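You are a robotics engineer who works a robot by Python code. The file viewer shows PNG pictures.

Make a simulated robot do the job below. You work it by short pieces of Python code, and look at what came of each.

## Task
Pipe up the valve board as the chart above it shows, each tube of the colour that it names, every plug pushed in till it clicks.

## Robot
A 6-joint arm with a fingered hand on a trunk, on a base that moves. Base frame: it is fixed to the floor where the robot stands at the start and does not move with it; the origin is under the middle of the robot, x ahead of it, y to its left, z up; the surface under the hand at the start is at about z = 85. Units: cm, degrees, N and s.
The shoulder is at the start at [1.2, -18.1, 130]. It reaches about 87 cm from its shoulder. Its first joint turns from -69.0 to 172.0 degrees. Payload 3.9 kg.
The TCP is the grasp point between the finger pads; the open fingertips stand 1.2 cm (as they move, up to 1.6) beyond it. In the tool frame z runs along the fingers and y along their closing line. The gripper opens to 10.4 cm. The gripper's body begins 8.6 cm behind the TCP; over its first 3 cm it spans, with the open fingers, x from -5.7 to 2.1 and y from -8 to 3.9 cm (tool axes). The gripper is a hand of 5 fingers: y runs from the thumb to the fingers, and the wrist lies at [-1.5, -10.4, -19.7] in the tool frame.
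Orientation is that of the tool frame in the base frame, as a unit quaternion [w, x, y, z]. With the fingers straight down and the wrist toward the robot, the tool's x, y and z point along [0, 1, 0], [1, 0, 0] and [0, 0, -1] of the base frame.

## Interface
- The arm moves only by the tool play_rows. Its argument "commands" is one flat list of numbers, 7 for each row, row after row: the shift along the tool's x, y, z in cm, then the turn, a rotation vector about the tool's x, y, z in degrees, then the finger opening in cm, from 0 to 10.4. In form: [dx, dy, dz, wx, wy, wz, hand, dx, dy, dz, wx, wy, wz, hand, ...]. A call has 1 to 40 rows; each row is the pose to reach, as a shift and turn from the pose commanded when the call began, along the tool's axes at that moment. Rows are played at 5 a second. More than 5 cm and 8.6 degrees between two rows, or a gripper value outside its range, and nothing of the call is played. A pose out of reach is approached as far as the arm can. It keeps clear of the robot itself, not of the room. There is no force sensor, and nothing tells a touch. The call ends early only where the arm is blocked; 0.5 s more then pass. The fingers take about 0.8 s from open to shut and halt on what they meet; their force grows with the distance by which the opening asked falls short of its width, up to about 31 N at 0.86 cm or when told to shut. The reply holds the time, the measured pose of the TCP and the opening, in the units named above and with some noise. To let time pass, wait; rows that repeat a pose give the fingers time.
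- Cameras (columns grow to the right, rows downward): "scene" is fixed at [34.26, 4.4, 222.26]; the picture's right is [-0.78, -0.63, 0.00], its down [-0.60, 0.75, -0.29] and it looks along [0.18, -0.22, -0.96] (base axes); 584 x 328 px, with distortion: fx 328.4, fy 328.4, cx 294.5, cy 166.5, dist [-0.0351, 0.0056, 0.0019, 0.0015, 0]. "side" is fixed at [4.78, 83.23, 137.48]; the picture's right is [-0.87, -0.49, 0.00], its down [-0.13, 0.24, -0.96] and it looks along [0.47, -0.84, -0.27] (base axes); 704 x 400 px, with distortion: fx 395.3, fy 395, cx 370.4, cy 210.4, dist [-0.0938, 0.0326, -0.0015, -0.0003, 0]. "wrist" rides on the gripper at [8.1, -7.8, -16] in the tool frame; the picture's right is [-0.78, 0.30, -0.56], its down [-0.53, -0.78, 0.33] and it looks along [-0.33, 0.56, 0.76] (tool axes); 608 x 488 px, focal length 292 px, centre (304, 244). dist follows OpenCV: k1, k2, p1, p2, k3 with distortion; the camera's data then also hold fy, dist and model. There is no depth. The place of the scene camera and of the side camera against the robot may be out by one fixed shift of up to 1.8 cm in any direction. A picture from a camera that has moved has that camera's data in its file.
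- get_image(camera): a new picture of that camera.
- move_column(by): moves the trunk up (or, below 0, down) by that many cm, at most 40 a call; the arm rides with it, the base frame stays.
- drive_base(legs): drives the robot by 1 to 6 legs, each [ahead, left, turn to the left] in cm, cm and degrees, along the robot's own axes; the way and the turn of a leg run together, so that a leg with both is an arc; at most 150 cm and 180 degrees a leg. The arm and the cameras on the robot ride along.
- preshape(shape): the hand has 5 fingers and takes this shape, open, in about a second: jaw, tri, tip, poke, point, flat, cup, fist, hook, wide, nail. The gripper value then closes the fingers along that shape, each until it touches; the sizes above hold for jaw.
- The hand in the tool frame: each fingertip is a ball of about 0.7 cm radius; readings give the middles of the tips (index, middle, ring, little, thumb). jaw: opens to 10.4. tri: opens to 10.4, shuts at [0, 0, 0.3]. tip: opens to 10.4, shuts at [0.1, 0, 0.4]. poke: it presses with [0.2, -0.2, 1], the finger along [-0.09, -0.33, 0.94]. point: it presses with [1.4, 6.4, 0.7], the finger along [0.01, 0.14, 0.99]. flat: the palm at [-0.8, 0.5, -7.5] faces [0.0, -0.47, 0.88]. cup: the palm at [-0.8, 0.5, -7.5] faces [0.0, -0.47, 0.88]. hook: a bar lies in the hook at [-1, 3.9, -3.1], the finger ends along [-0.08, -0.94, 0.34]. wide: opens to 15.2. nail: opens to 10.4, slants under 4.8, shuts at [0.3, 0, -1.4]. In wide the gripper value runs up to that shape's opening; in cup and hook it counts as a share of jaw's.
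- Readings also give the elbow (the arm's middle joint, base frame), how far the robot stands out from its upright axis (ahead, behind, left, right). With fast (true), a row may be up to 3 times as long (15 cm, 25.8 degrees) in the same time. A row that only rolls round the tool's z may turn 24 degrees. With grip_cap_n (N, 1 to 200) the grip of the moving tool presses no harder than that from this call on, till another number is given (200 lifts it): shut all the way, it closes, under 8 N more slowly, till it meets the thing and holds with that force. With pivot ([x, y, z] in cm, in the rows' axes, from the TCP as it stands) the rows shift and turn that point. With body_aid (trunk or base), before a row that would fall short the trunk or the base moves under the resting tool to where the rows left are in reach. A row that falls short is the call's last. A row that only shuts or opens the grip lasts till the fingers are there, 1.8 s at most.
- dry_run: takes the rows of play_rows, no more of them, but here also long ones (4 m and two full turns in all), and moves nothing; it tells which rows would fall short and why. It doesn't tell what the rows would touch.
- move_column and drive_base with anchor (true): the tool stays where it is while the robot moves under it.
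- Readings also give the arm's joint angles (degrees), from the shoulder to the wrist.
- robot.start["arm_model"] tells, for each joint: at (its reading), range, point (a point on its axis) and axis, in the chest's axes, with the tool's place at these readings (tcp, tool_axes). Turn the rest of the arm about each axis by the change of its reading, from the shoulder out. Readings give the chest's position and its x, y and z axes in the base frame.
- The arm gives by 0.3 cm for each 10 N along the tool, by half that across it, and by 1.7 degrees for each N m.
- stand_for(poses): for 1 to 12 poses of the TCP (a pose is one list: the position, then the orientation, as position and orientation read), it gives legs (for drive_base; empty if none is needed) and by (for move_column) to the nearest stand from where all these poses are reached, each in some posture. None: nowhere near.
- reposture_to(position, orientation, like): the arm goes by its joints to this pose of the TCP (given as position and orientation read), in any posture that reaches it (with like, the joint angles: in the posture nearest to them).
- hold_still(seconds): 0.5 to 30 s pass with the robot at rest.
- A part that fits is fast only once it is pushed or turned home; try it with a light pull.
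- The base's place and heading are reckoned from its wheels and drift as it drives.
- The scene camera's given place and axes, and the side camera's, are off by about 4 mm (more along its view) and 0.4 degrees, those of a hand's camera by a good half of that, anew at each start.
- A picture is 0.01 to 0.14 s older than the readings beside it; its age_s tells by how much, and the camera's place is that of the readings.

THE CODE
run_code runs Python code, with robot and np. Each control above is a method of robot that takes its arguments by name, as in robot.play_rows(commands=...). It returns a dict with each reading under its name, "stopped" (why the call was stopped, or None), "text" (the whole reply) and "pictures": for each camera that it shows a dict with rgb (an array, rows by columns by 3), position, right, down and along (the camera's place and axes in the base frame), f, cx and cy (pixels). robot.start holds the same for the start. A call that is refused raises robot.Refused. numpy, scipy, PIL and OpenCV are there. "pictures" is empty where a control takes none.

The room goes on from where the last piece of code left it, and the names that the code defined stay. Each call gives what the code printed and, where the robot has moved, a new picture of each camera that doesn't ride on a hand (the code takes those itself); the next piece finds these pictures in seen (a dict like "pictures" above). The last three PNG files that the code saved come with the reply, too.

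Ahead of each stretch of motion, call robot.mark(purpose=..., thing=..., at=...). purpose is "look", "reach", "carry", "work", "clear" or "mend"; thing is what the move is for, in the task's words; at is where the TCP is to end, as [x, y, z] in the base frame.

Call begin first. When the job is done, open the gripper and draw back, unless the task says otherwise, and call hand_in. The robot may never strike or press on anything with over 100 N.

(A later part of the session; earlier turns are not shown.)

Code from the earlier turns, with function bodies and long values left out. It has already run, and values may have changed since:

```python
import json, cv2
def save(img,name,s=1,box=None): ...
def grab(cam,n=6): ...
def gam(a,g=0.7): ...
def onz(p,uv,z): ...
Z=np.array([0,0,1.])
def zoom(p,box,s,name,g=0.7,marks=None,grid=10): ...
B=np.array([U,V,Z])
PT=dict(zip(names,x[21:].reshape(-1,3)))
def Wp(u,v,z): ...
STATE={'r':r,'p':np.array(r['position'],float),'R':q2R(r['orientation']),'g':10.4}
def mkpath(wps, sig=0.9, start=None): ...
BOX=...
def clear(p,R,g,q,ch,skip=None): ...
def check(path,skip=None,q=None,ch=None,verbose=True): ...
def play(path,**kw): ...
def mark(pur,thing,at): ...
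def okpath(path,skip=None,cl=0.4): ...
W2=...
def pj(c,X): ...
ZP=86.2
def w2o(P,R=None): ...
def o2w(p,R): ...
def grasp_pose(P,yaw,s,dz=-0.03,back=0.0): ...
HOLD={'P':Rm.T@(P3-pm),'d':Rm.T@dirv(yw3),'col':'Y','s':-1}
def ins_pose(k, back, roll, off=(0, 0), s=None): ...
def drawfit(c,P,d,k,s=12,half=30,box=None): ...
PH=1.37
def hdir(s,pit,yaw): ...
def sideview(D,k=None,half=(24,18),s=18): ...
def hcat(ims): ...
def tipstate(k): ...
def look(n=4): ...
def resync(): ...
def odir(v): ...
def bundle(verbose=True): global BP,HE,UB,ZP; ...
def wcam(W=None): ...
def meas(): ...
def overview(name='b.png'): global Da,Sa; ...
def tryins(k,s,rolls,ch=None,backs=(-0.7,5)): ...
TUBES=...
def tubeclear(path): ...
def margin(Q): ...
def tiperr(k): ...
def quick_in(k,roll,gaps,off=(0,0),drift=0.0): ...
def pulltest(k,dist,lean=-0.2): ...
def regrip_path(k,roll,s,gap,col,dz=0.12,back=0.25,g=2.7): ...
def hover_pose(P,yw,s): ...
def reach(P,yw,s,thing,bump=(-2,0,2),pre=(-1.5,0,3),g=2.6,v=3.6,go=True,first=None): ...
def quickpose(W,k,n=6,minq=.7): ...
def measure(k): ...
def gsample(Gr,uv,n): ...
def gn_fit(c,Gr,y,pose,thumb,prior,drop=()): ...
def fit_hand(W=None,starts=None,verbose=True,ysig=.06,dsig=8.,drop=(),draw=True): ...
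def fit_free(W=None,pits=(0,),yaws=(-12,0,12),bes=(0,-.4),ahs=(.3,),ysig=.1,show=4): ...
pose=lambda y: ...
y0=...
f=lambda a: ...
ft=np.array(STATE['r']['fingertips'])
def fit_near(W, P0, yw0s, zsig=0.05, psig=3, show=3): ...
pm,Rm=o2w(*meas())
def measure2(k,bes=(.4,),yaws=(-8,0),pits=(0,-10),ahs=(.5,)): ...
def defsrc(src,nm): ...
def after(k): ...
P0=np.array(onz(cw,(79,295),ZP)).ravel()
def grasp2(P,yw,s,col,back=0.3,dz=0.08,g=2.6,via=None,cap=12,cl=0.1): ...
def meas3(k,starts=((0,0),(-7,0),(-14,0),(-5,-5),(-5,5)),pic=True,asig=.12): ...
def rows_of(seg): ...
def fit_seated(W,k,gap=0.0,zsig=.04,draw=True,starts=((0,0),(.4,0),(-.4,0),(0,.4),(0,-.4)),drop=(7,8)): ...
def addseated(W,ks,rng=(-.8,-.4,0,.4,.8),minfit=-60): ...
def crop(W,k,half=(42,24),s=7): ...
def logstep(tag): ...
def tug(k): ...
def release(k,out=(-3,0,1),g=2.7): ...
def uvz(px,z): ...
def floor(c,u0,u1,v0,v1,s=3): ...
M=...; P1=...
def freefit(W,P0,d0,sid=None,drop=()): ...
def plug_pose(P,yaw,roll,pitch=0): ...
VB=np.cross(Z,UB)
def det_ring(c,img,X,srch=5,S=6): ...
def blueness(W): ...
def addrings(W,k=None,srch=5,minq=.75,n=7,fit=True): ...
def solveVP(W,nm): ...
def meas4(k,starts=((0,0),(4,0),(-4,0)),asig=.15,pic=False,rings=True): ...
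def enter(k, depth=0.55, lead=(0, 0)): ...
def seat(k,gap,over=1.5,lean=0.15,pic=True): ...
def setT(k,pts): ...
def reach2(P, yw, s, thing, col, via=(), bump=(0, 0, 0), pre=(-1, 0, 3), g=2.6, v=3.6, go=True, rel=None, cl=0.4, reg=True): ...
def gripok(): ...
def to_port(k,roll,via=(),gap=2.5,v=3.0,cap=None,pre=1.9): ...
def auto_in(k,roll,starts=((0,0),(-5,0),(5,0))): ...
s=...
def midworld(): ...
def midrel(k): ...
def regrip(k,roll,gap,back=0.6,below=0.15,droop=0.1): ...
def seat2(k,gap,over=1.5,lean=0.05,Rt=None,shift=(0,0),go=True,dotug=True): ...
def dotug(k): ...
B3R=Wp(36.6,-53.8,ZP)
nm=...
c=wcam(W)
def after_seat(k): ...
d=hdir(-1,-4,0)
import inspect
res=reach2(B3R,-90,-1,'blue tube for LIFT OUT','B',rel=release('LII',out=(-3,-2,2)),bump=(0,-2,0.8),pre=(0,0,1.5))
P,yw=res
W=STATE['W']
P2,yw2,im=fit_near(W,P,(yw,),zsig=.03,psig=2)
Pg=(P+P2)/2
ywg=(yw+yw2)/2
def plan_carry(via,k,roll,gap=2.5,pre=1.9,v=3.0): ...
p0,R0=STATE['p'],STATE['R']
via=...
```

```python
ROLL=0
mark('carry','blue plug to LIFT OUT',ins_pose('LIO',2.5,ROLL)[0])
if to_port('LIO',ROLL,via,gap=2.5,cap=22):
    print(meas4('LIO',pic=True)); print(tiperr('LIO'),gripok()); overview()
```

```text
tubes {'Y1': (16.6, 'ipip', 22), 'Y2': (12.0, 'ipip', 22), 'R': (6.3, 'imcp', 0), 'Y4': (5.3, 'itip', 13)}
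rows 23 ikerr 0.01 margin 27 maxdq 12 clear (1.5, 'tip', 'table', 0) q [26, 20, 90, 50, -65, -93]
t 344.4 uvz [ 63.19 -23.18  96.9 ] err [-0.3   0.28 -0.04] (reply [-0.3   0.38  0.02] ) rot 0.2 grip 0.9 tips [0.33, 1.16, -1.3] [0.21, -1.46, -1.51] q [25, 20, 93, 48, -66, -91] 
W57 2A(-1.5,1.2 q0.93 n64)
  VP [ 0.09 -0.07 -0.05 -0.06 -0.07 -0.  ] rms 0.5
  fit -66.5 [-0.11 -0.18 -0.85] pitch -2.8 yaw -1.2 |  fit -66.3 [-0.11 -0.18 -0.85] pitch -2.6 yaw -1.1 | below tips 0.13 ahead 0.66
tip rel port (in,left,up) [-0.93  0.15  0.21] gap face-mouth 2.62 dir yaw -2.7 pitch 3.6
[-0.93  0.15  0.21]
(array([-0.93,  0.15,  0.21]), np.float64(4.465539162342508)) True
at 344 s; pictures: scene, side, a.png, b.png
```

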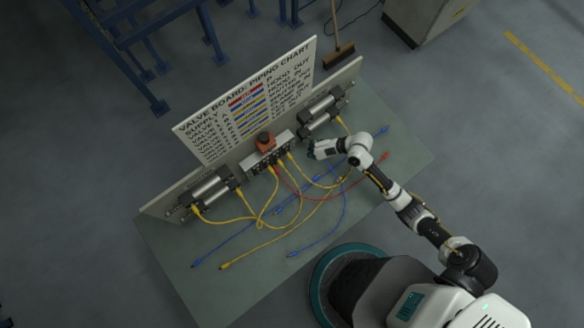

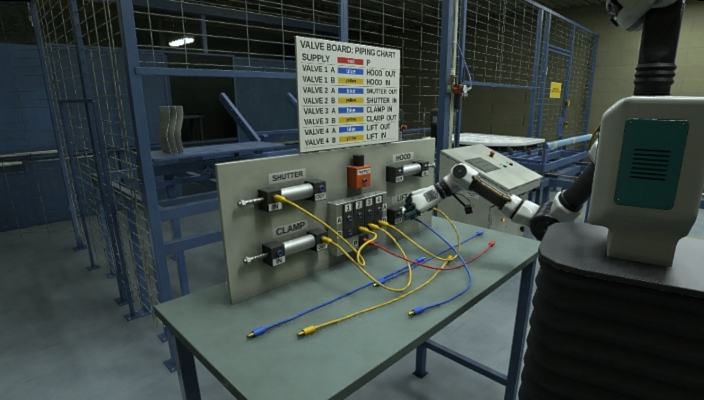

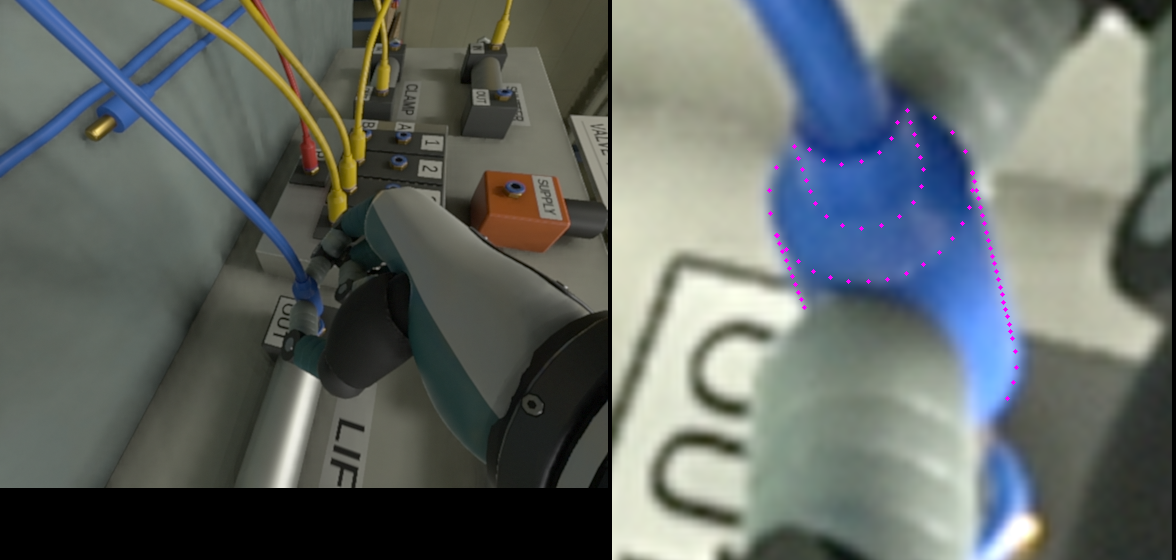

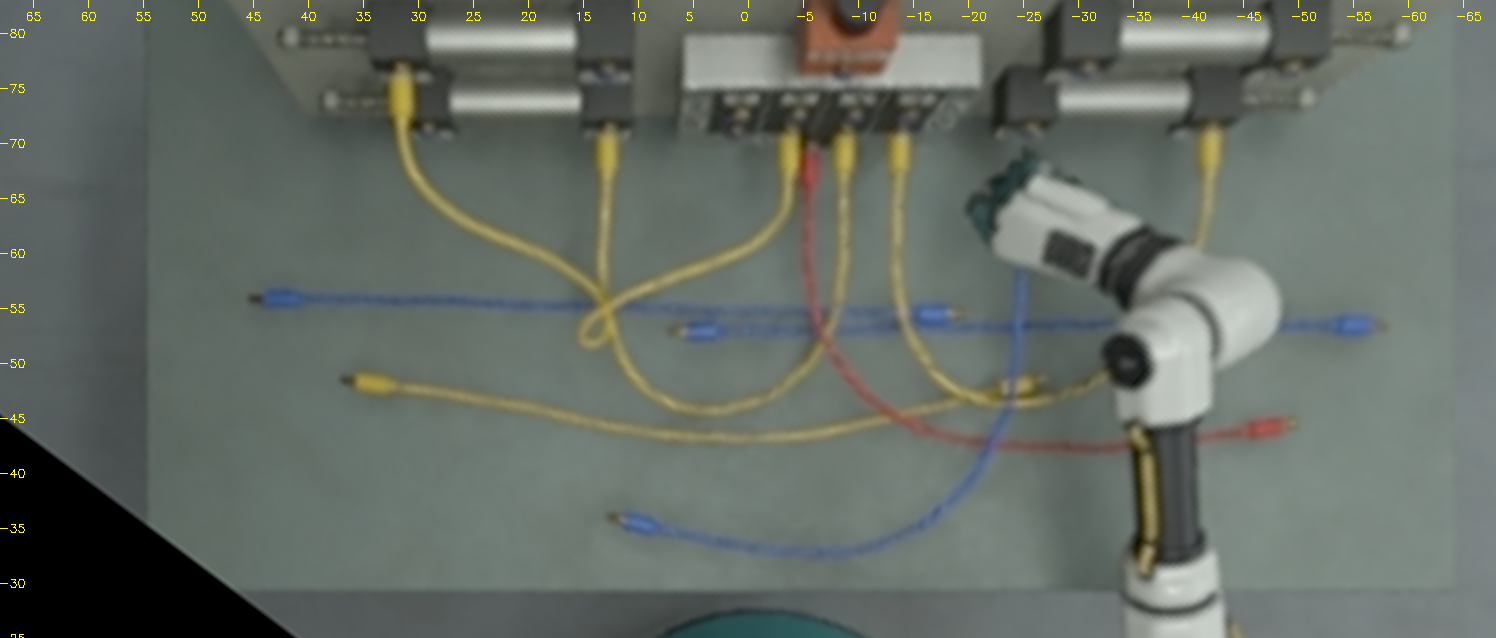

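```python
k='LIO'; Wk=STATE['W']; save(zoom(Wk['rgb'],(290,120,420,240),6) if False else cv2.resize(gam(Wk['rgb'][120:240,285:425]).astype(np.uint8),None,fx=6,fy=6,interpolation=cv2.INTER_CUBIC),'c.png')
print(auto_in(k,ROLL)); print(midrel(k))
```

```text
W57 
  VP [ 0.09 -0.07 -0.05 -0.06 -0.07 -0.  ] rms 0.5
  fit -66.9 [-0.17 -0.15 -0.76] pitch -3.0 yaw -1.8 |  fit -66.8 [-0.17 -0.15 -0.76] pitch -3.1 yaw -1.9 | below tips 0.16 ahead 0.76
tip rel port (in,left,up) [-0.83  0.14  0.21] gap face-mouth 2.52 dir yaw -3.3 pitch 3.8
rows 3 ikerr 0.00 margin 40 maxdq 3 clear (4.6, 'rpip', 'li', 2) q [29, 22, 87, 53, -71, -94]
t 345.5 uvz [ 63.6  -23.62  96.93] err [ 0.07 -0.22 -0.05] (reply [ 0.07 -0.11 -0.09] ) rot 0.1 grip 0.9 tips [0.33, 1.16, -1.3] [0.21, -1.46, -1.51] q [29, 21, 88, 53, -71, -94] 
W58 2A(-1.0,1.0 q0.95 n55)
  VP [ 0.06 -0.06 -0.04 -0.05 -0.05  0.  ] rms 0.3
  fit -63.0 [-0.19 -0.12 -0.73] pitch -3.6 yaw -1.3 |  fit -62.9 [-0.19 -0.12 -0.73] pitch -3.5 yaw -1.4 | below tips 0.17 ahead 0.80
tip rel port (in,left,up) [-0.31 -0.1   0.04] gap face-mouth 2.01 dir yaw 0.6 pitch 0.5
t 346.6 uvz [ 64.37 -23.41  97.01] err [-0.03  0.05  0.05] (reply [-0.11  0.05 -0.  ] ) rot 0.1 grip 0.84 tips [0.33, 1.16, -1.3] [0.49, -1.48, -1.46] q [31, 20, 86, 52, -71, -95] 
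W59 2A(0.0,0.8 q0.95 n57)
  VP [-0.   -0.06 -0.01 -0.04 -0.    0.01] rms 0.2
  fit -63.8 [-0.07 -0.15 -0.74] pitch -2.6 yaw -2.9 |  fit -63.6 [-0.06 -0.15 -0.74] pitch -2.3 yaw -2.6 | below tips 0.13 ahead 0.79
tip rel port (in,left,up) [ 0.38 -0.02 -0.1 ] gap face-mouth 1.32 dir yaw -1.0 pitch -0.5
('in', 64.43, -0.09, 0.0096)
True
[-3.48 -0.    0.07]
at 347 s; pictures: scene, side, c.png, a.png
```

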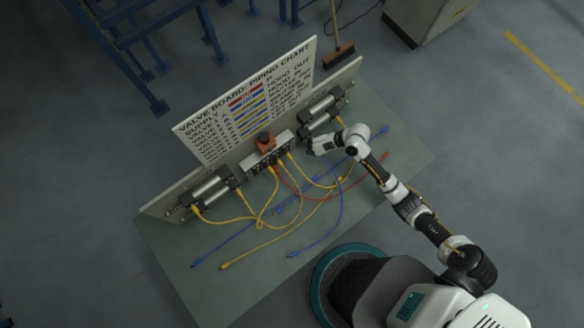

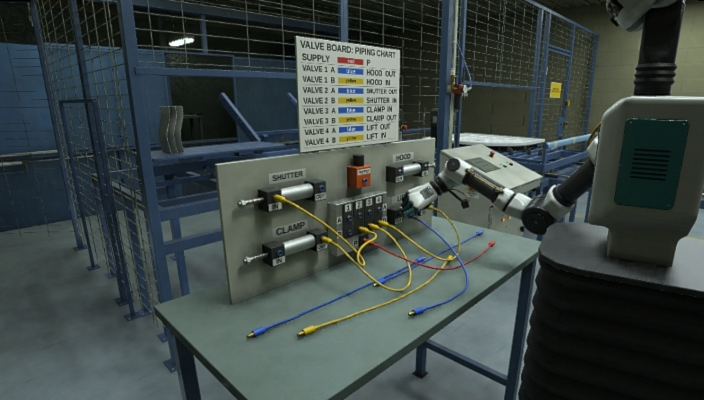

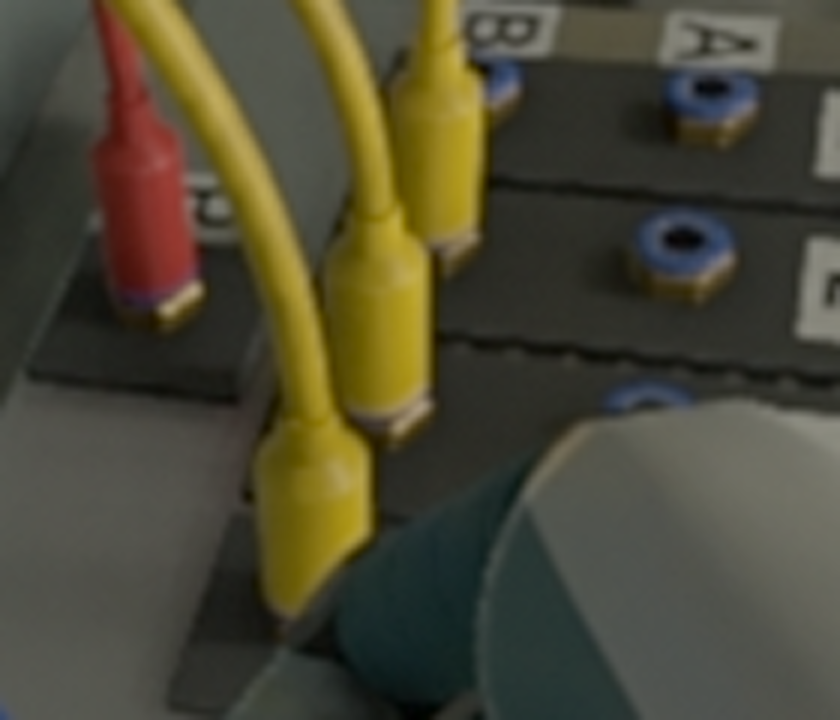

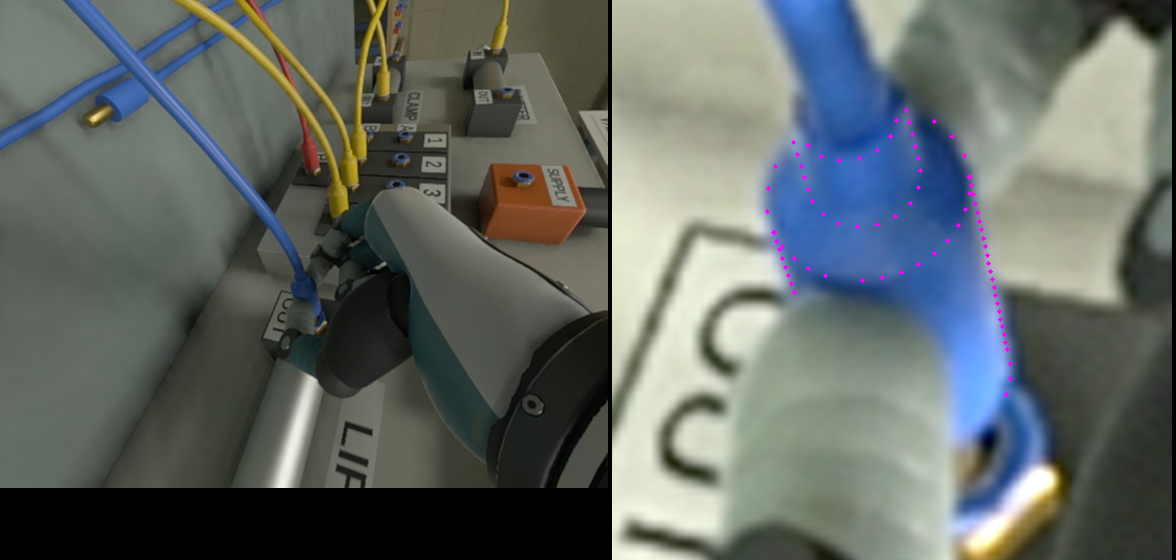

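```python
print(seat2(k,1.25,over=1.5,lean=0.2))
```

```text
rows 7 ikerr 0.01 margin 35 maxdq 2 clear (1.9, 'rpip', 'li', 4) q [34, 20, 78, 53, -70, -98]
t 348.4 uvz [ 66.42 -23.13  96.48] err [-0.73  0.34 -0.28] (reply [-0.7   0.38 -0.29] ) rot 0.4 grip 0.81 tips [0.38, 1.05, -1.4] [1.04, -0.89, -1.76] q [35, 19, 77, 52, -70, -98] 
('press', 67.18, -0.72, 0.0081) tips rel port [-1.74  0.46 -0.51]
True
at 349 s; pictures: scene, side, a.png
```

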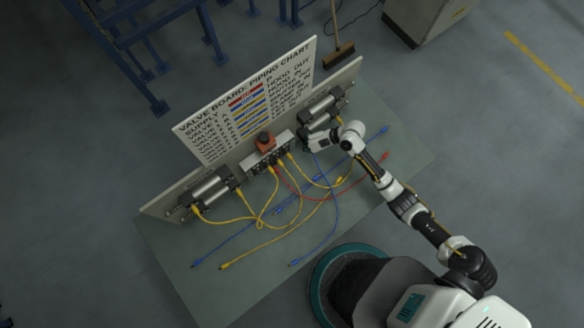

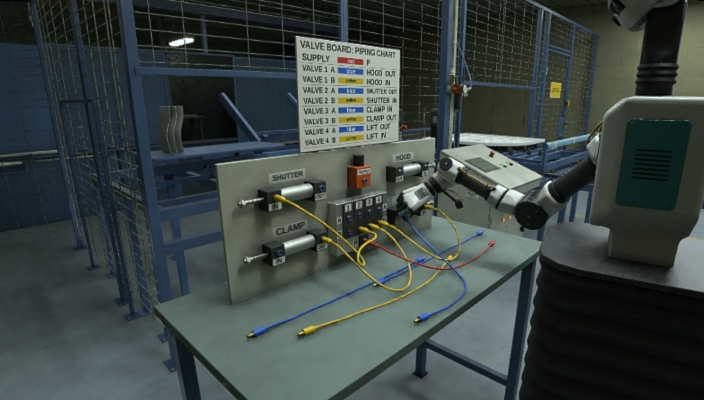

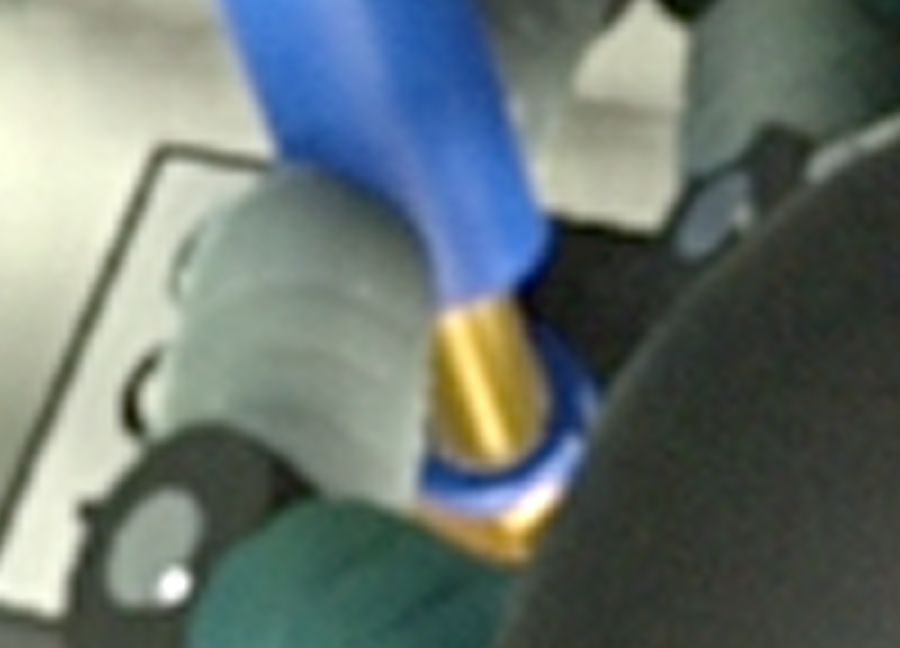

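```python
W=STATE['W']; D=grab('side',8)
save(hcat([gam(W['rgb']).astype(np.uint8),crop(W,k,(70,60),4),sideview(D,k,(16,16),15)]),'a.png')
```

```text
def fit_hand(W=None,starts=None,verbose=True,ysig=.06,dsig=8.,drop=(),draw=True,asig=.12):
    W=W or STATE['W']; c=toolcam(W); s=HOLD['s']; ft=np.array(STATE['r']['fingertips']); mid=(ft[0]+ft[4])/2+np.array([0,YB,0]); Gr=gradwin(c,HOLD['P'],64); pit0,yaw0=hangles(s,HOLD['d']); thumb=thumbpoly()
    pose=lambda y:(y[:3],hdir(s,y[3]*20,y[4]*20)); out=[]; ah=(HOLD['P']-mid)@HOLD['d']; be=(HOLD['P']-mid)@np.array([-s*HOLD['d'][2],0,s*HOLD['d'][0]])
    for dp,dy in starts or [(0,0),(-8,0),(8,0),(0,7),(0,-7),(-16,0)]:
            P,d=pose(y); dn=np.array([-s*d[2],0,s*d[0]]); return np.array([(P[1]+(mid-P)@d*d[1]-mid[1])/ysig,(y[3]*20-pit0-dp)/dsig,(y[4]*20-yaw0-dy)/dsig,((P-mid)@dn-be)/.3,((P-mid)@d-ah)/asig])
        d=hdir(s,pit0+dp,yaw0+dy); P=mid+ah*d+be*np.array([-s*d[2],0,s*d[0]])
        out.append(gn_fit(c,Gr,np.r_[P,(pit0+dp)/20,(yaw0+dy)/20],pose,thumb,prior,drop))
at 349 s; pictures: a.png
```

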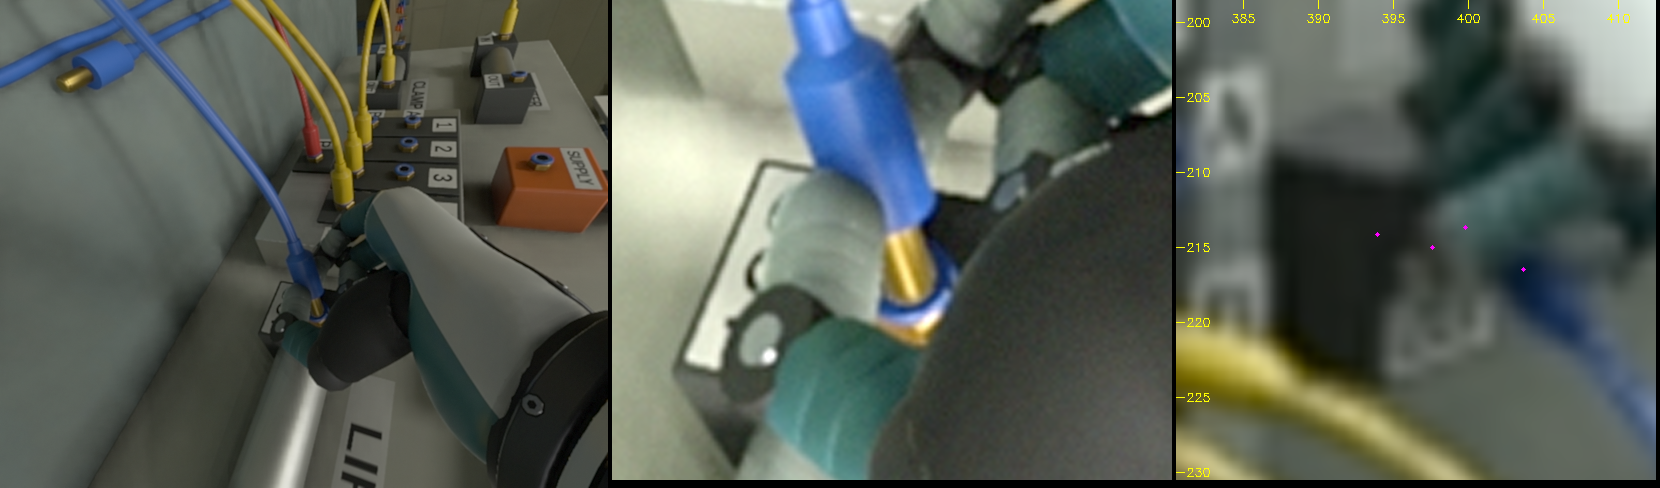

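```python
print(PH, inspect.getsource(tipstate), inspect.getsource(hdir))
P,d,im=fit_free(W,pits=(0,-12),yaws=(-25,-12,12,25),bes=(0,-.4),ahs=(-1.0,-.4),ysig=.3,show=6)
sv=dict(HOLD); HOLD.update(P=P,d=d); tipstate(k); print(midrel(k)); save(im,'a.png')
```

```text
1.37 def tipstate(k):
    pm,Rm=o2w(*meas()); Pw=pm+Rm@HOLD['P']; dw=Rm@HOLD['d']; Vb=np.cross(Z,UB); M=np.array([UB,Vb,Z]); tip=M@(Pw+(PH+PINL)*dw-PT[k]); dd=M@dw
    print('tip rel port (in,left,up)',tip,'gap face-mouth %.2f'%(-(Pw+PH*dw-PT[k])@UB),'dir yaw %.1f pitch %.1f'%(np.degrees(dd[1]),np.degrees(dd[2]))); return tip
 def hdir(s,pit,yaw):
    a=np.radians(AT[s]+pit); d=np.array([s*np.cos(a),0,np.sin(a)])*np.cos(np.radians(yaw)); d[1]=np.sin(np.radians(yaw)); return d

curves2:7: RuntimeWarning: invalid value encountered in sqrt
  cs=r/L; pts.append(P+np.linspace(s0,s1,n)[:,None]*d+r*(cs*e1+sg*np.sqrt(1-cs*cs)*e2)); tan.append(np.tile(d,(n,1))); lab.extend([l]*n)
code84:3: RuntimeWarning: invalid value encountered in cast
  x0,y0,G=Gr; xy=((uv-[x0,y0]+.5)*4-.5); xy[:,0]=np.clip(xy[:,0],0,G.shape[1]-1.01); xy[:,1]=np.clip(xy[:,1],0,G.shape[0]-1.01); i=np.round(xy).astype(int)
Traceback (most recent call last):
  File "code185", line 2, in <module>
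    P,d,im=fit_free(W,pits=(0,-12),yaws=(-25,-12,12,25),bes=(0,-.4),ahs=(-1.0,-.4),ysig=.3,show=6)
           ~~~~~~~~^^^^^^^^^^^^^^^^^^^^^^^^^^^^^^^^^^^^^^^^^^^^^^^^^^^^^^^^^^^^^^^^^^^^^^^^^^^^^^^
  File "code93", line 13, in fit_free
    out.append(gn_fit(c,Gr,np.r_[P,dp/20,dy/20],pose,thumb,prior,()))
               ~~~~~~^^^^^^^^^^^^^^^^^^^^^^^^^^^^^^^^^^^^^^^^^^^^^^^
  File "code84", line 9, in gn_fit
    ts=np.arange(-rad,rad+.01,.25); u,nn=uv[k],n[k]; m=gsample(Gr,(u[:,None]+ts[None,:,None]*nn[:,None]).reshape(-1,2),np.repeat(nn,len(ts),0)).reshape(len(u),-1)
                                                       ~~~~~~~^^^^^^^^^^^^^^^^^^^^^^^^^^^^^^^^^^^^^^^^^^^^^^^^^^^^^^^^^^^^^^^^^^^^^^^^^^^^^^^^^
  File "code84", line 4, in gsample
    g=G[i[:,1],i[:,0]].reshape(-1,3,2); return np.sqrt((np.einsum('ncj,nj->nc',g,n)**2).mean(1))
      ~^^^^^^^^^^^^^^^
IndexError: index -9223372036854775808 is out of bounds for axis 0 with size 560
at 349 s; pictures: none, as the robot has not moved
```

```python
defsrc_txt='''
def fit_port(W,k,gaps=(1.4,.8),yaws=(-10,0,10),pits=(0,8),show=4,osig=.08):
    # plug whose pin is in port k: y = gap, lateral offsets at the mouth, pitch, yaw
    c=wcam(W); tc=toolcam(W); R=Rc(c).T@Rc(tc); p=c['position']-R@tc['position']; thumb=thumbpoly(); out=[]
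    Gr=gradwin(tc,R.T@(PT[k]-2.3*UB-p),80)
    def wp(y):
        d=UB+np.tan(np.radians(y[4]*20))*VB+np.tan(np.radians(y[3]*20))*Z; d/=np.linalg.norm(d); return PT[k]+y[1]*VB+y[2]*Z-(y[0]+PH)*d,d
    def pose(y): P,d=wp(y); return R.T@(P-p),R.T@d
    for g in gaps:
     for a in yaws:
      for b in pits:
        prior=lambda y:np.array([(y[0]-g)/.6,y[1]/osig,y[2]/osig,(y[3]*20-b)/10,(y[4]*20-a)/10])
        try: out.append(gn_fit(tc,Gr,np.r_[g,0,0,b/20,a/20],pose,thumb,prior,()))
        except Exception: pass
    out.sort(key=lambda a:a[0])
    for o in out[:show]: print(' %.1f gap %.2f off'%(o[0],o[1][0]),o[1][1:3],'pitch,yaw',o[1][3:]*20)
    y=out[0][1]; P,d=pose(y); return y,wp(y),(P,d),drawfit(tc,P,d,out[0][2],8,42)
'''
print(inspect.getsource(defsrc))
defsrc(defsrc_txt)
nm=addrings(W,k,srch=4,minq=.8,n=6); solveVP(W,nm)
y,wpose,tpose,im=fit_port(W,k,gaps=(1.5,1.0),yaws=(-20,-10,0,10),pits=(0,10)); save(im,'a.png'); print(midrel(k))
```

```text
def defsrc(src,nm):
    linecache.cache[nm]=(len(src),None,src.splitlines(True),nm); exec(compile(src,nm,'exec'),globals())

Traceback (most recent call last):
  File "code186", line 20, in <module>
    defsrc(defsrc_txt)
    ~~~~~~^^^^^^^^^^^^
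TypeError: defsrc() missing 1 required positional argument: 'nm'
at 349 s; pictures: none, as the robot has not moved
```

```python
defsrc(defsrc_txt,'fit_port_src')
nm=addrings(W,k,srch=4,minq=.8,n=6); solveVP(W,nm)
y,wpose,tpose,im=fit_port(W,k,gaps=(1.5,1.0),yaws=(-20,-10,0,10),pits=(0,10)); save(im,'a.png'); print(midrel(k))
```

```text
W60 3A(0.0,0.8 q0.95 n91) 2A(0.0,1.2 q0.96 n64)
  VP [-0.02 -0.04 -0.04 -0.06 -0.    0.02] rms 0.4
 -58.3 gap 1.21 off [0.04 0.06] pitch,yaw [ 15.95 -20.55]
 -53.8 gap 1.51 off [ 0.08 -0.01] pitch,yaw [ 7.46 -9.35]
 -52.4 gap 1.51 off [ 0.07 -0.03] pitch,yaw [ 6.92 -9.15]
 -48.1 gap 1.61 off [ 0.08 -0.06] pitch,yaw [ 4.02 -5.09]
[-1.81  0.48 -0.52]
at 349 s; pictures: a.png
```

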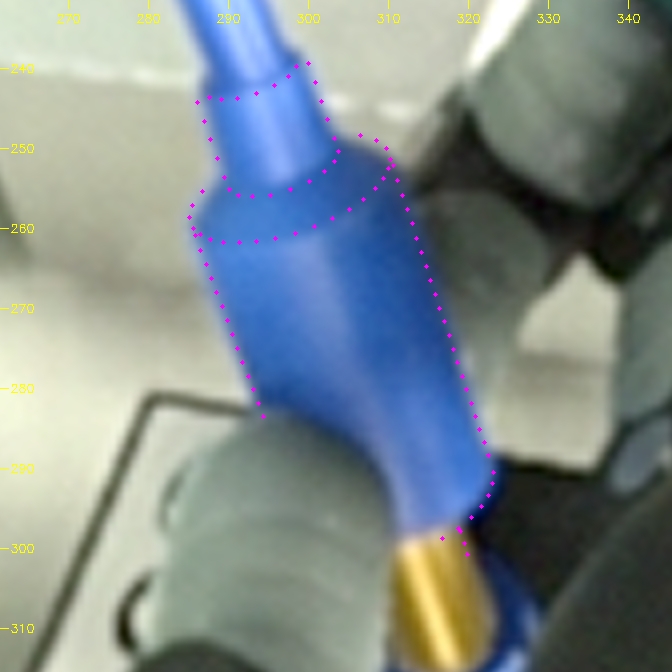

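```python
p0,R0=STATE['p'],STATE['R']; pw,Rw=o2w(p0,R0); m0=np.array([0.30,-0.12,-1.42])
pt,Rt=w2o(PT[k]-1.72*UB+0.03*Z-Rw@m0,Rw); print(B@p0,B@pt,B@meas()[0])
mark('mend','blue plug in LIFT OUT',pt)
rows=[(p0+(pt-p0)*f,R0,0) for f in (.35,.7,1)]; check(rows,k)
play(rows,grip_cap_n=31); W=STATE['W']; print(logstep('x')[:4],midrel(k))
nm=addrings(W,k,srch=4,minq=.8,n=6); solveVP(W,nm)
y,wpose,tpose,im=fit_port(W,k,gaps=(1.3,.8),yaws=(-10,0,10),pits=(0,10)); save(hcat([crop(W,k,(50,50),6),im]),'a.png'); print(midrel(k))
```

```text
[ 67.14 -23.46  96.76] [ 66.03 -23.4   96.86] [ 66.34 -23.1   96.47]
rows 3 ikerr 0.01 margin 34 maxdq 1 clear (1.4, 'rpip', 'li', 0) q [34, 20, 79, 53, -70, -98]
t 349.9 uvz [ 65.93 -23.21  96.62] err [-0.09  0.19 -0.24] (reply [ 0.04  0.11 -0.24] ) rot 0.3 grip 0.64 tips [0.46, 1.03, -1.29] [1.01, -0.82, -1.66] q [34, 20, 80, 52, -71, -98] 
('x', 66.06, -0.03, 0.0101) [-2.17  0.4  -0.47]
W61 3A(0.8,-0.8 q0.95 n88) 2A(0.7,-0.5 q0.94 n62)
  VP [-0.06  0.06  0.    0.01  0.02 -0.  ] rms 0.4
 -53.0 gap 1.60 off [ 0.02 -0.02] pitch,yaw [ 4.58 -6.52]
 -51.6 gap 1.28 off [-0.07 -0.3 ] pitch,yaw [-10.45  12.07]
 -50.6 gap 0.72 off [-0.04 -0.08] pitch,yaw [-6.6  10.39]
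 -43.3 gap 1.05 off [ 0.01 -0.05] pitch,yaw [ 2.12 -3.49]
[-2.14  0.34 -0.52]
at 350 s; pictures: scene, side, a.png
```

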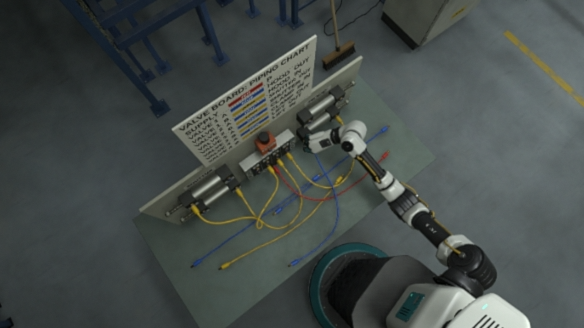

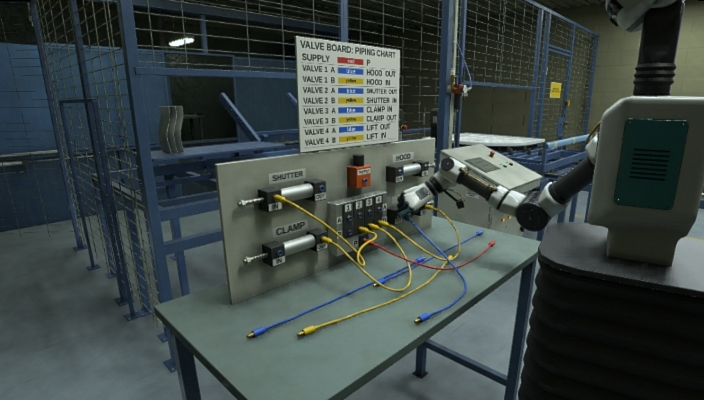

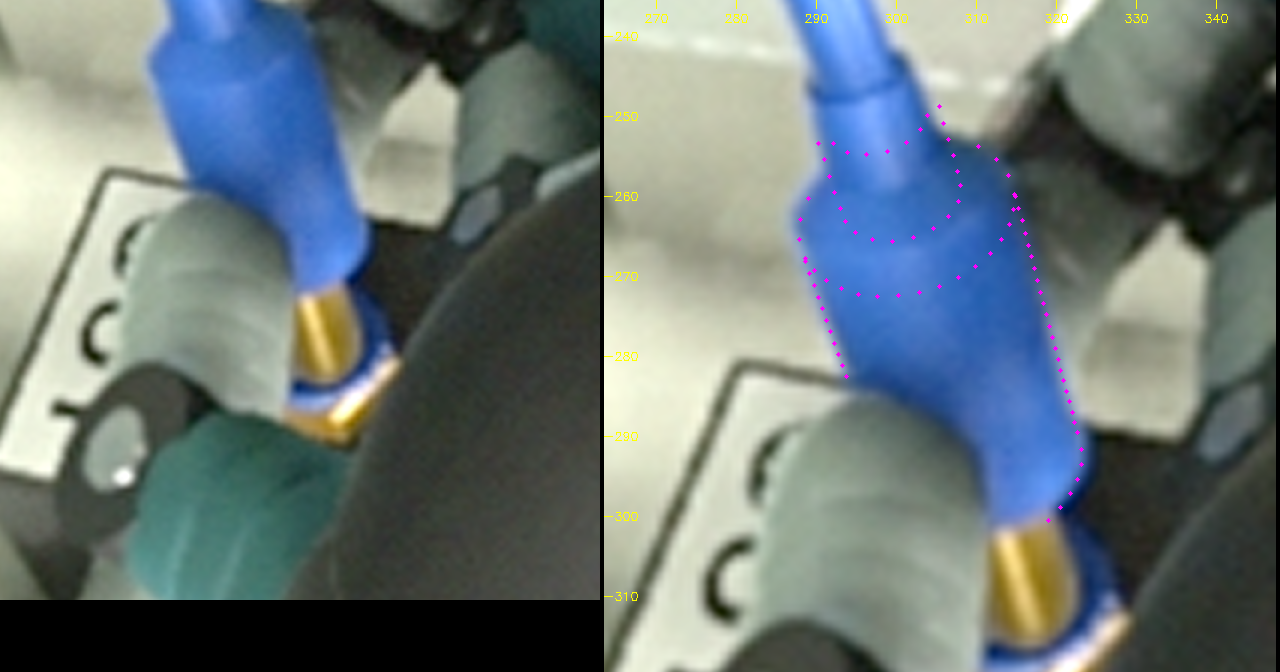

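```python
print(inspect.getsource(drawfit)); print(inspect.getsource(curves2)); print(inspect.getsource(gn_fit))
pm,Rm=o2w(*meas()); ft=np.array(STATE['r']['fingertips']); M=np.array([UB,VB,Z])
for n,f in zip('imrlt',ft): print(n,f,(M@(pm+Rm@f-PT[k])).round(2))
c=wcam(W); print('cam rel',M@(c['position']-PT[k]))
y,wpose,tpose,im=fit_port(W,k,gaps=(1.4,1.0),yaws=(-30,-22,-15),pits=(0,8,16),show=6)
W2=look(12); x0,y0,x1,y1=270,230,345,330; s=9
big=cv2.resize(gam(W2['rgb'][y0:y1,x0:x1]).astype(np.uint8),None,fx=s,fy=s,interpolation=cv2.INTER_CUBIC)
for t in np.arange(0,6.1,1.0):
    uv=np.array(pj(c,PT[k]-t*UB)).ravel(); cv2.circle(big,(int((uv[0]-x0+.5)*s),int((uv[1]-y0+.5)*s)),3,(255,0,255),-1)
save(hcat([big,im]),'a.png')
```

```text
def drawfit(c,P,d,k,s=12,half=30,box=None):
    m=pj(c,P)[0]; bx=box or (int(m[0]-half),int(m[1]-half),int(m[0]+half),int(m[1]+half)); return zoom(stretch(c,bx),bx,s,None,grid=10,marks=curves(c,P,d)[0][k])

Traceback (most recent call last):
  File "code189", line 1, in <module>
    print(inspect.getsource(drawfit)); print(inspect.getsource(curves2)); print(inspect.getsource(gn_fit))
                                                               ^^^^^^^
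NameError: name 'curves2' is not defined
at 350 s; pictures: none, as the robot has not moved
```

```python
pm,Rm=o2w(*meas()); ft=np.array(STATE['r']['fingertips']); M=np.array([UB,VB,Z])
for n,f in zip('imrlt',ft): print(n,f,(M@(pm+Rm@f-PT[k])).round(2))
c=wcam(W); print('cam rel',M@(c['position']-PT[k]))
y,wpose,tpose,im=fit_port(W,k,gaps=(1.4,1.0),yaws=(-30,-22,-15),pits=(0,8,16),show=6)
W2=look(12); x0,y0,x1,y1=270,230,345,330; s=9
big=cv2.resize(gam(W2['rgb'][y0:y1,x0:x1]).astype(np.uint8),None,fx=s,fy=s,interpolation=cv2.INTER_CUBIC)
for t in np.arange(0,6.1,1.0):
    uv=np.array(pj(c,PT[k]-t*UB)).ravel(); cv2.circle(big,(int((uv[0]-x0+.5)*s),int((uv[1]-y0+.5)*s)),3,(255,0,255),-1)
save(hcat([big,im]),'a.png')
```

```text
    arc(H,R,100,260,14,9)
    X=np.vstack(pts); T=np.vstack(tan); uv=pj(c,X); t=pj(c,X+.01*T)-uv; t/=np.linalg.norm(t,axis=1)[:,None]+1e-9
    return uv,np.c_[-t[:,1],t[:,0]],np.array(lab)

i [ 0.46  1.03 -1.29] [-1.85  1.28 -0.46]
m [-0.85 -0.33 -5.8 ] [-3.96 -0.16  3.7 ]
r [-2.46 -0.49 -6.44] [-3.24 -0.3   5.28]
l [-3.76 -0.61 -7.1 ] [-2.75 -0.4   6.65]
t [ 1.01 -0.82 -1.66] [-2.44 -0.59 -0.58]
cam rel [-17.    -8.06   4.78]
 -58.6 gap 1.23 off [0.02 0.05] pitch,yaw [ 12.13 -16.43]
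 -57.8 gap 1.23 off [0.03 0.05] pitch,yaw [ 12.03 -15.89]
 -57.6 gap 1.28 off [0.01 0.05] pitch,yaw [ 11.22 -15.17]
 -57.6 gap 1.24 off [0.01 0.04] pitch,yaw [ 11.67 -15.94]
 -54.8 gap 1.04 off [0.03 0.05] pitch,yaw [ 16.42 -22.46]
 -53.6 gap 0.99 off [0.03 0.06] pitch,yaw [ 19.01 -25.87]
at 350 s; pictures: a.png
```

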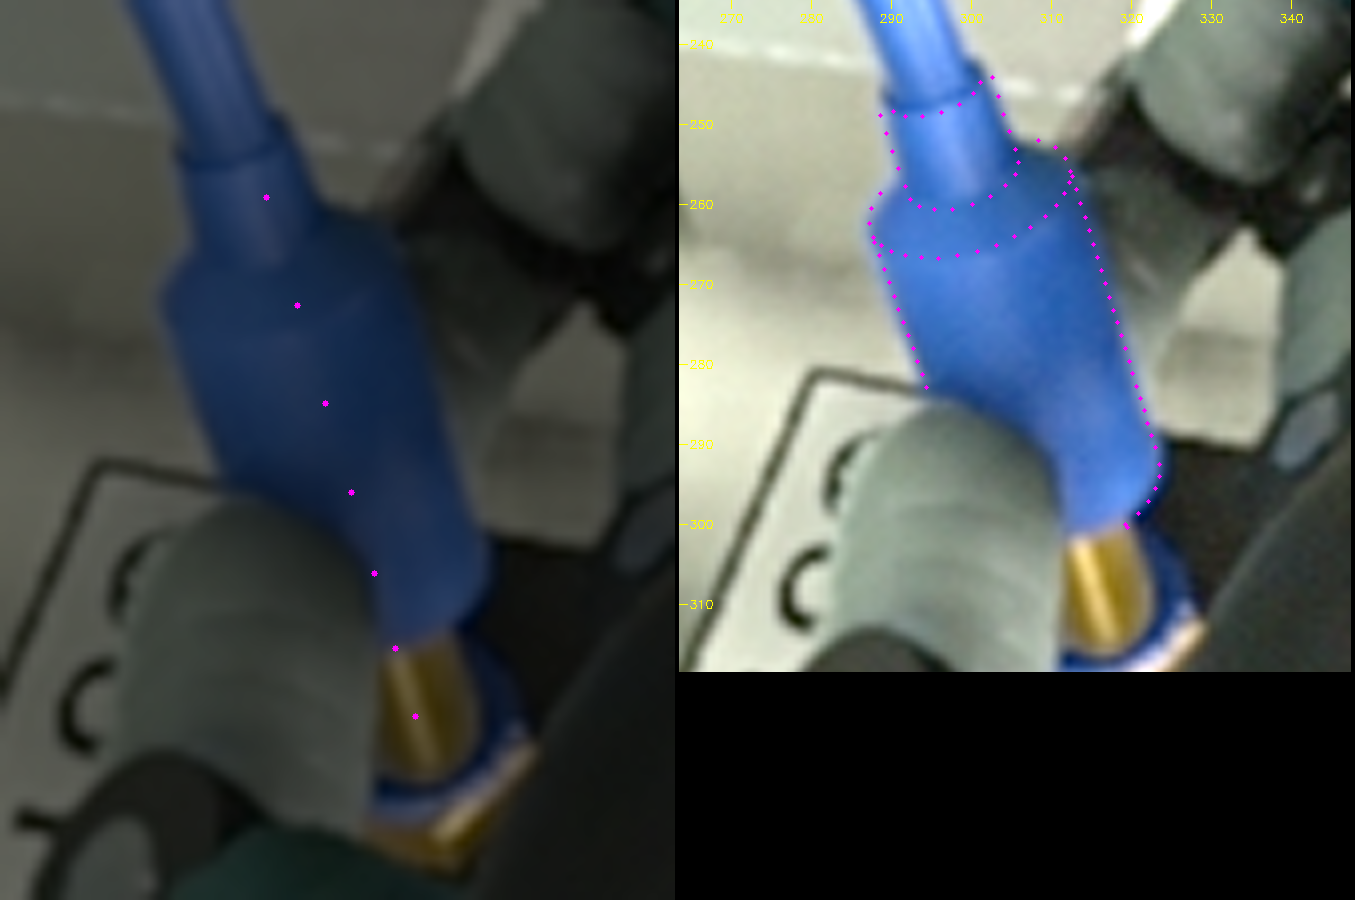

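```python
p0,R0=STATE['p'],STATE['R']; ub=odir(UB); vb=odir(VB)
p1=p0+0.25*vb-0.1*Z; p2=p1-1.3*ub-0.15*Z
rows=[(p0+0.1*vb-0.1*Z,R0,1.6),(p1,R0,3.0),(p1,R0,3.0),((p1+p2)/2,R0,3.0),(p2,R0,3.0)]; check(rows,k)
mark('mend','blue plug in LIFT OUT',p2); play(rows,grip_cap_n=10); W=look(8)
nm=addrings(W,k,srch=4,minq=.8,n=6); solveVP(W,nm)
y,wpose,tpose,im=fit_port(W,k,gaps=(1.4,1.0),yaws=(-20,-10,0),pits=(5,15,25),show=6); D=grab('side',8)
save(hcat([gam(W['rgb']).astype(np.uint8),im,sideview(D,k,(16,16),15)]),'a.png'); print(midrel(k))
```

```text
rows 5 ikerr 0.00 margin 36 maxdq 2 clear (2.1, 'rpip', 'li', 0) q [31, 20, 84, 53, -70, -96]
t 351.4 uvz [ 64.78 -23.28  96.63] err [ 0.06 -0.13  0.01] (reply [-0.02 -0.11 -0.05] ) rot 0.2 grip 3.11 tips [0.2, 2.18, -1.35] [0.17, -2.33, -1.47] q [31, 20, 84, 52, -71, -96] 
W62 3A(-0.2,0.5 q0.87 n84) 2A(0.0,1.0 q0.93 n59)
  VP [-0.01 -0.02 -0.05 -0.06  0.    0.03] rms 0.5
 -39.3 gap 0.93 off [0.02 0.01] pitch,yaw [5.65 0.96]
 -39.1 gap 1.20 off [ 0.   -0.05] pitch,yaw [ -2.1  -17.68]
 -37.4 gap 0.36 off [-0.1  -0.06] pitch,yaw [22.57 -6.49]
 -36.6 gap 1.64 off [-0.04 -0.07] pitch,yaw [14.29  5.73]
 -35.8 gap 1.19 off [0.02 0.01] pitch,yaw [ 7.12 -1.64]
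 -35.8 gap 1.28 off [-0.04 -0.02] pitch,yaw [24.44  0.47]
[-2.94  0.18 -0.13]
at 351 s; pictures: scene, side, a.png
```

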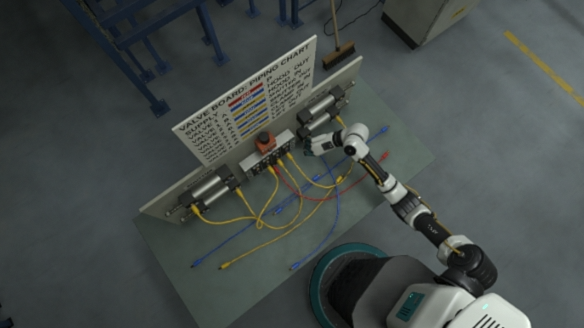

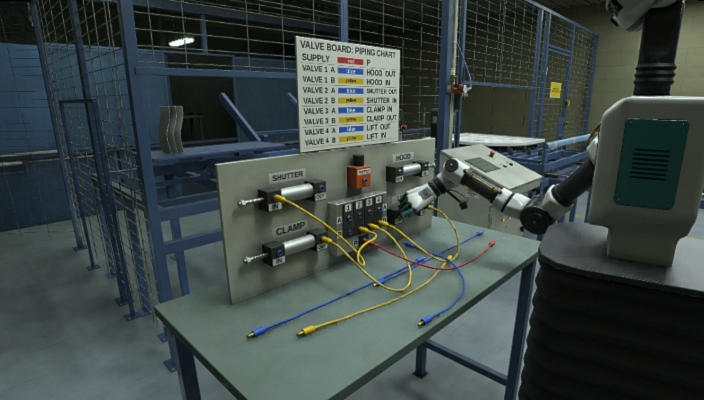

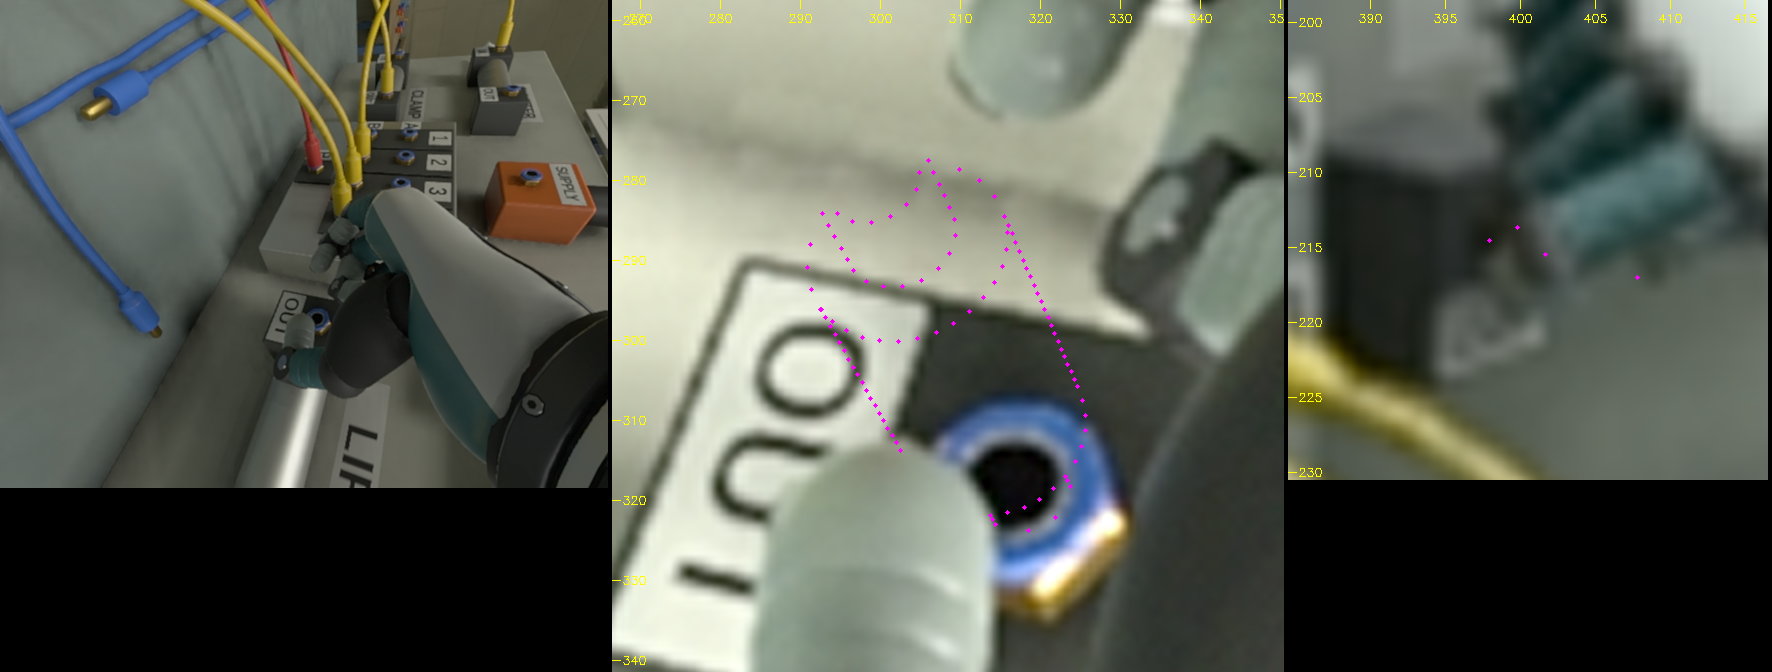

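```python
W=look(8); c=wcam(W)
P0=onz(c,np.array([137.,312.]),ZP); P1=onz(c,np.array([156.,333.]),ZP); print(B@P0,B@P1)
dd=B@(P1-P0); yw0=np.degrees(np.arctan2(dd[1],dd[0])); print(yw0)
P2,yw2,im=fit_near(W,P0,(yw0,),zsig=.5,psig=15); P3,yw3,im3=fit_near(W,P0,(yw0,),zsig=.03,psig=2)
save(hcat([im,im3]),'a.png'); overview(); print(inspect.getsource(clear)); print(BOX)
```

```text
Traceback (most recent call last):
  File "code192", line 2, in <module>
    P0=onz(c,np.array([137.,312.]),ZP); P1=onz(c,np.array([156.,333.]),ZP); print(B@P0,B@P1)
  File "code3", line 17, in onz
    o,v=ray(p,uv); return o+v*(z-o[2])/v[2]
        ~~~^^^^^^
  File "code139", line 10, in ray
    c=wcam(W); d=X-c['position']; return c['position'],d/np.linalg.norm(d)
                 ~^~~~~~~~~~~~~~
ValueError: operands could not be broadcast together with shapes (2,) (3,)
at 351 s; pictures: none, as the robot has not moved
```

```python
defsrc('''
def bp(c,uv,z):
    from scipy.optimize import least_squares
    x0=c['position']+c['along']*15; d=c['along']+(uv[0]-c['cx'])/c['f']*c['right']+(uv[1]-c['cy'])/c['f']*c['down']; x0=c['position']+d*(z-c['position'][2])/d[2]
    r=least_squares(lambda x:pj(c,np.r_[x,z])[0]-np.array(uv,float),x0[:2]); return np.r_[r.x,z]
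''','bp_src')
P0=bp(c,np.array([137.,312.]),ZP); P1=bp(c,np.array([156.,333.]),ZP); print(B@P0,B@P1)
dd=B@(P1-P0); yw0=np.degrees(np.arctan2(dd[1],dd[0])); print(yw0)
P2,yw2,im=fit_near(W,P0,(yw0,),zsig=.5,psig=15); P3,yw3,im3=fit_near(W,P0,(yw0,),zsig=.03,psig=2)
save(hcat([im,im3]),'a.png'); overview(); print(BOX)
```

```text
[ 65.38 -25.43  85.87] [ 68.15 -25.75  85.87]
-6.5829938072571865
 -61.0 [ 65.38 -25.36  86.05] [-3.09 -7.77]
 -58.5 [ 65.34 -25.38  86.11] [-5.11 -6.9 ]
 -49.6 [ 65.06 -25.32  86.07] [ 14.12 -15.17]
 -62.1 [ 65.57 -25.31  85.87] [-1.73 -8.37]
 -61.9 [ 65.57 -25.31  85.87] [-1.83 -8.28]
 -57.3 [ 65.4  -25.29  85.88] [  2.35 -10.1 ]
{'table': ((29, 88), (-64.5, 55.5), (80, 85.08)), 'board': ((72.3, 75), (-50, 40.3), (85, 123)), 'chart': ((72.3, 75), (-24, 15), (122, 155)), 'valve': ((68, 73), (-16.3, 6.6), (89.8, 107)), 'sup': ((67.7, 73), (-8, -1.5), (109.5, 121)), 'cl': ((67.9, 73), (10, 30.3), (94.5, 100.5)), 'sh': ((67.9, 73), (10, 30.3), (109.3, 115.5)), 'li': ((67.9, 73), (-39.6, -19.5), (94.5, 100.5)), 'ho': ((67.9, 73), (-39.6, -19.5), (109.3, 115.5)), 'rodl': ((69, 72), (30, 38.5), (96, 114)), 'rodr': ((69, 72), (-48, -39), (96, 114))}
at 351 s; pictures: a.png, b.png
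```

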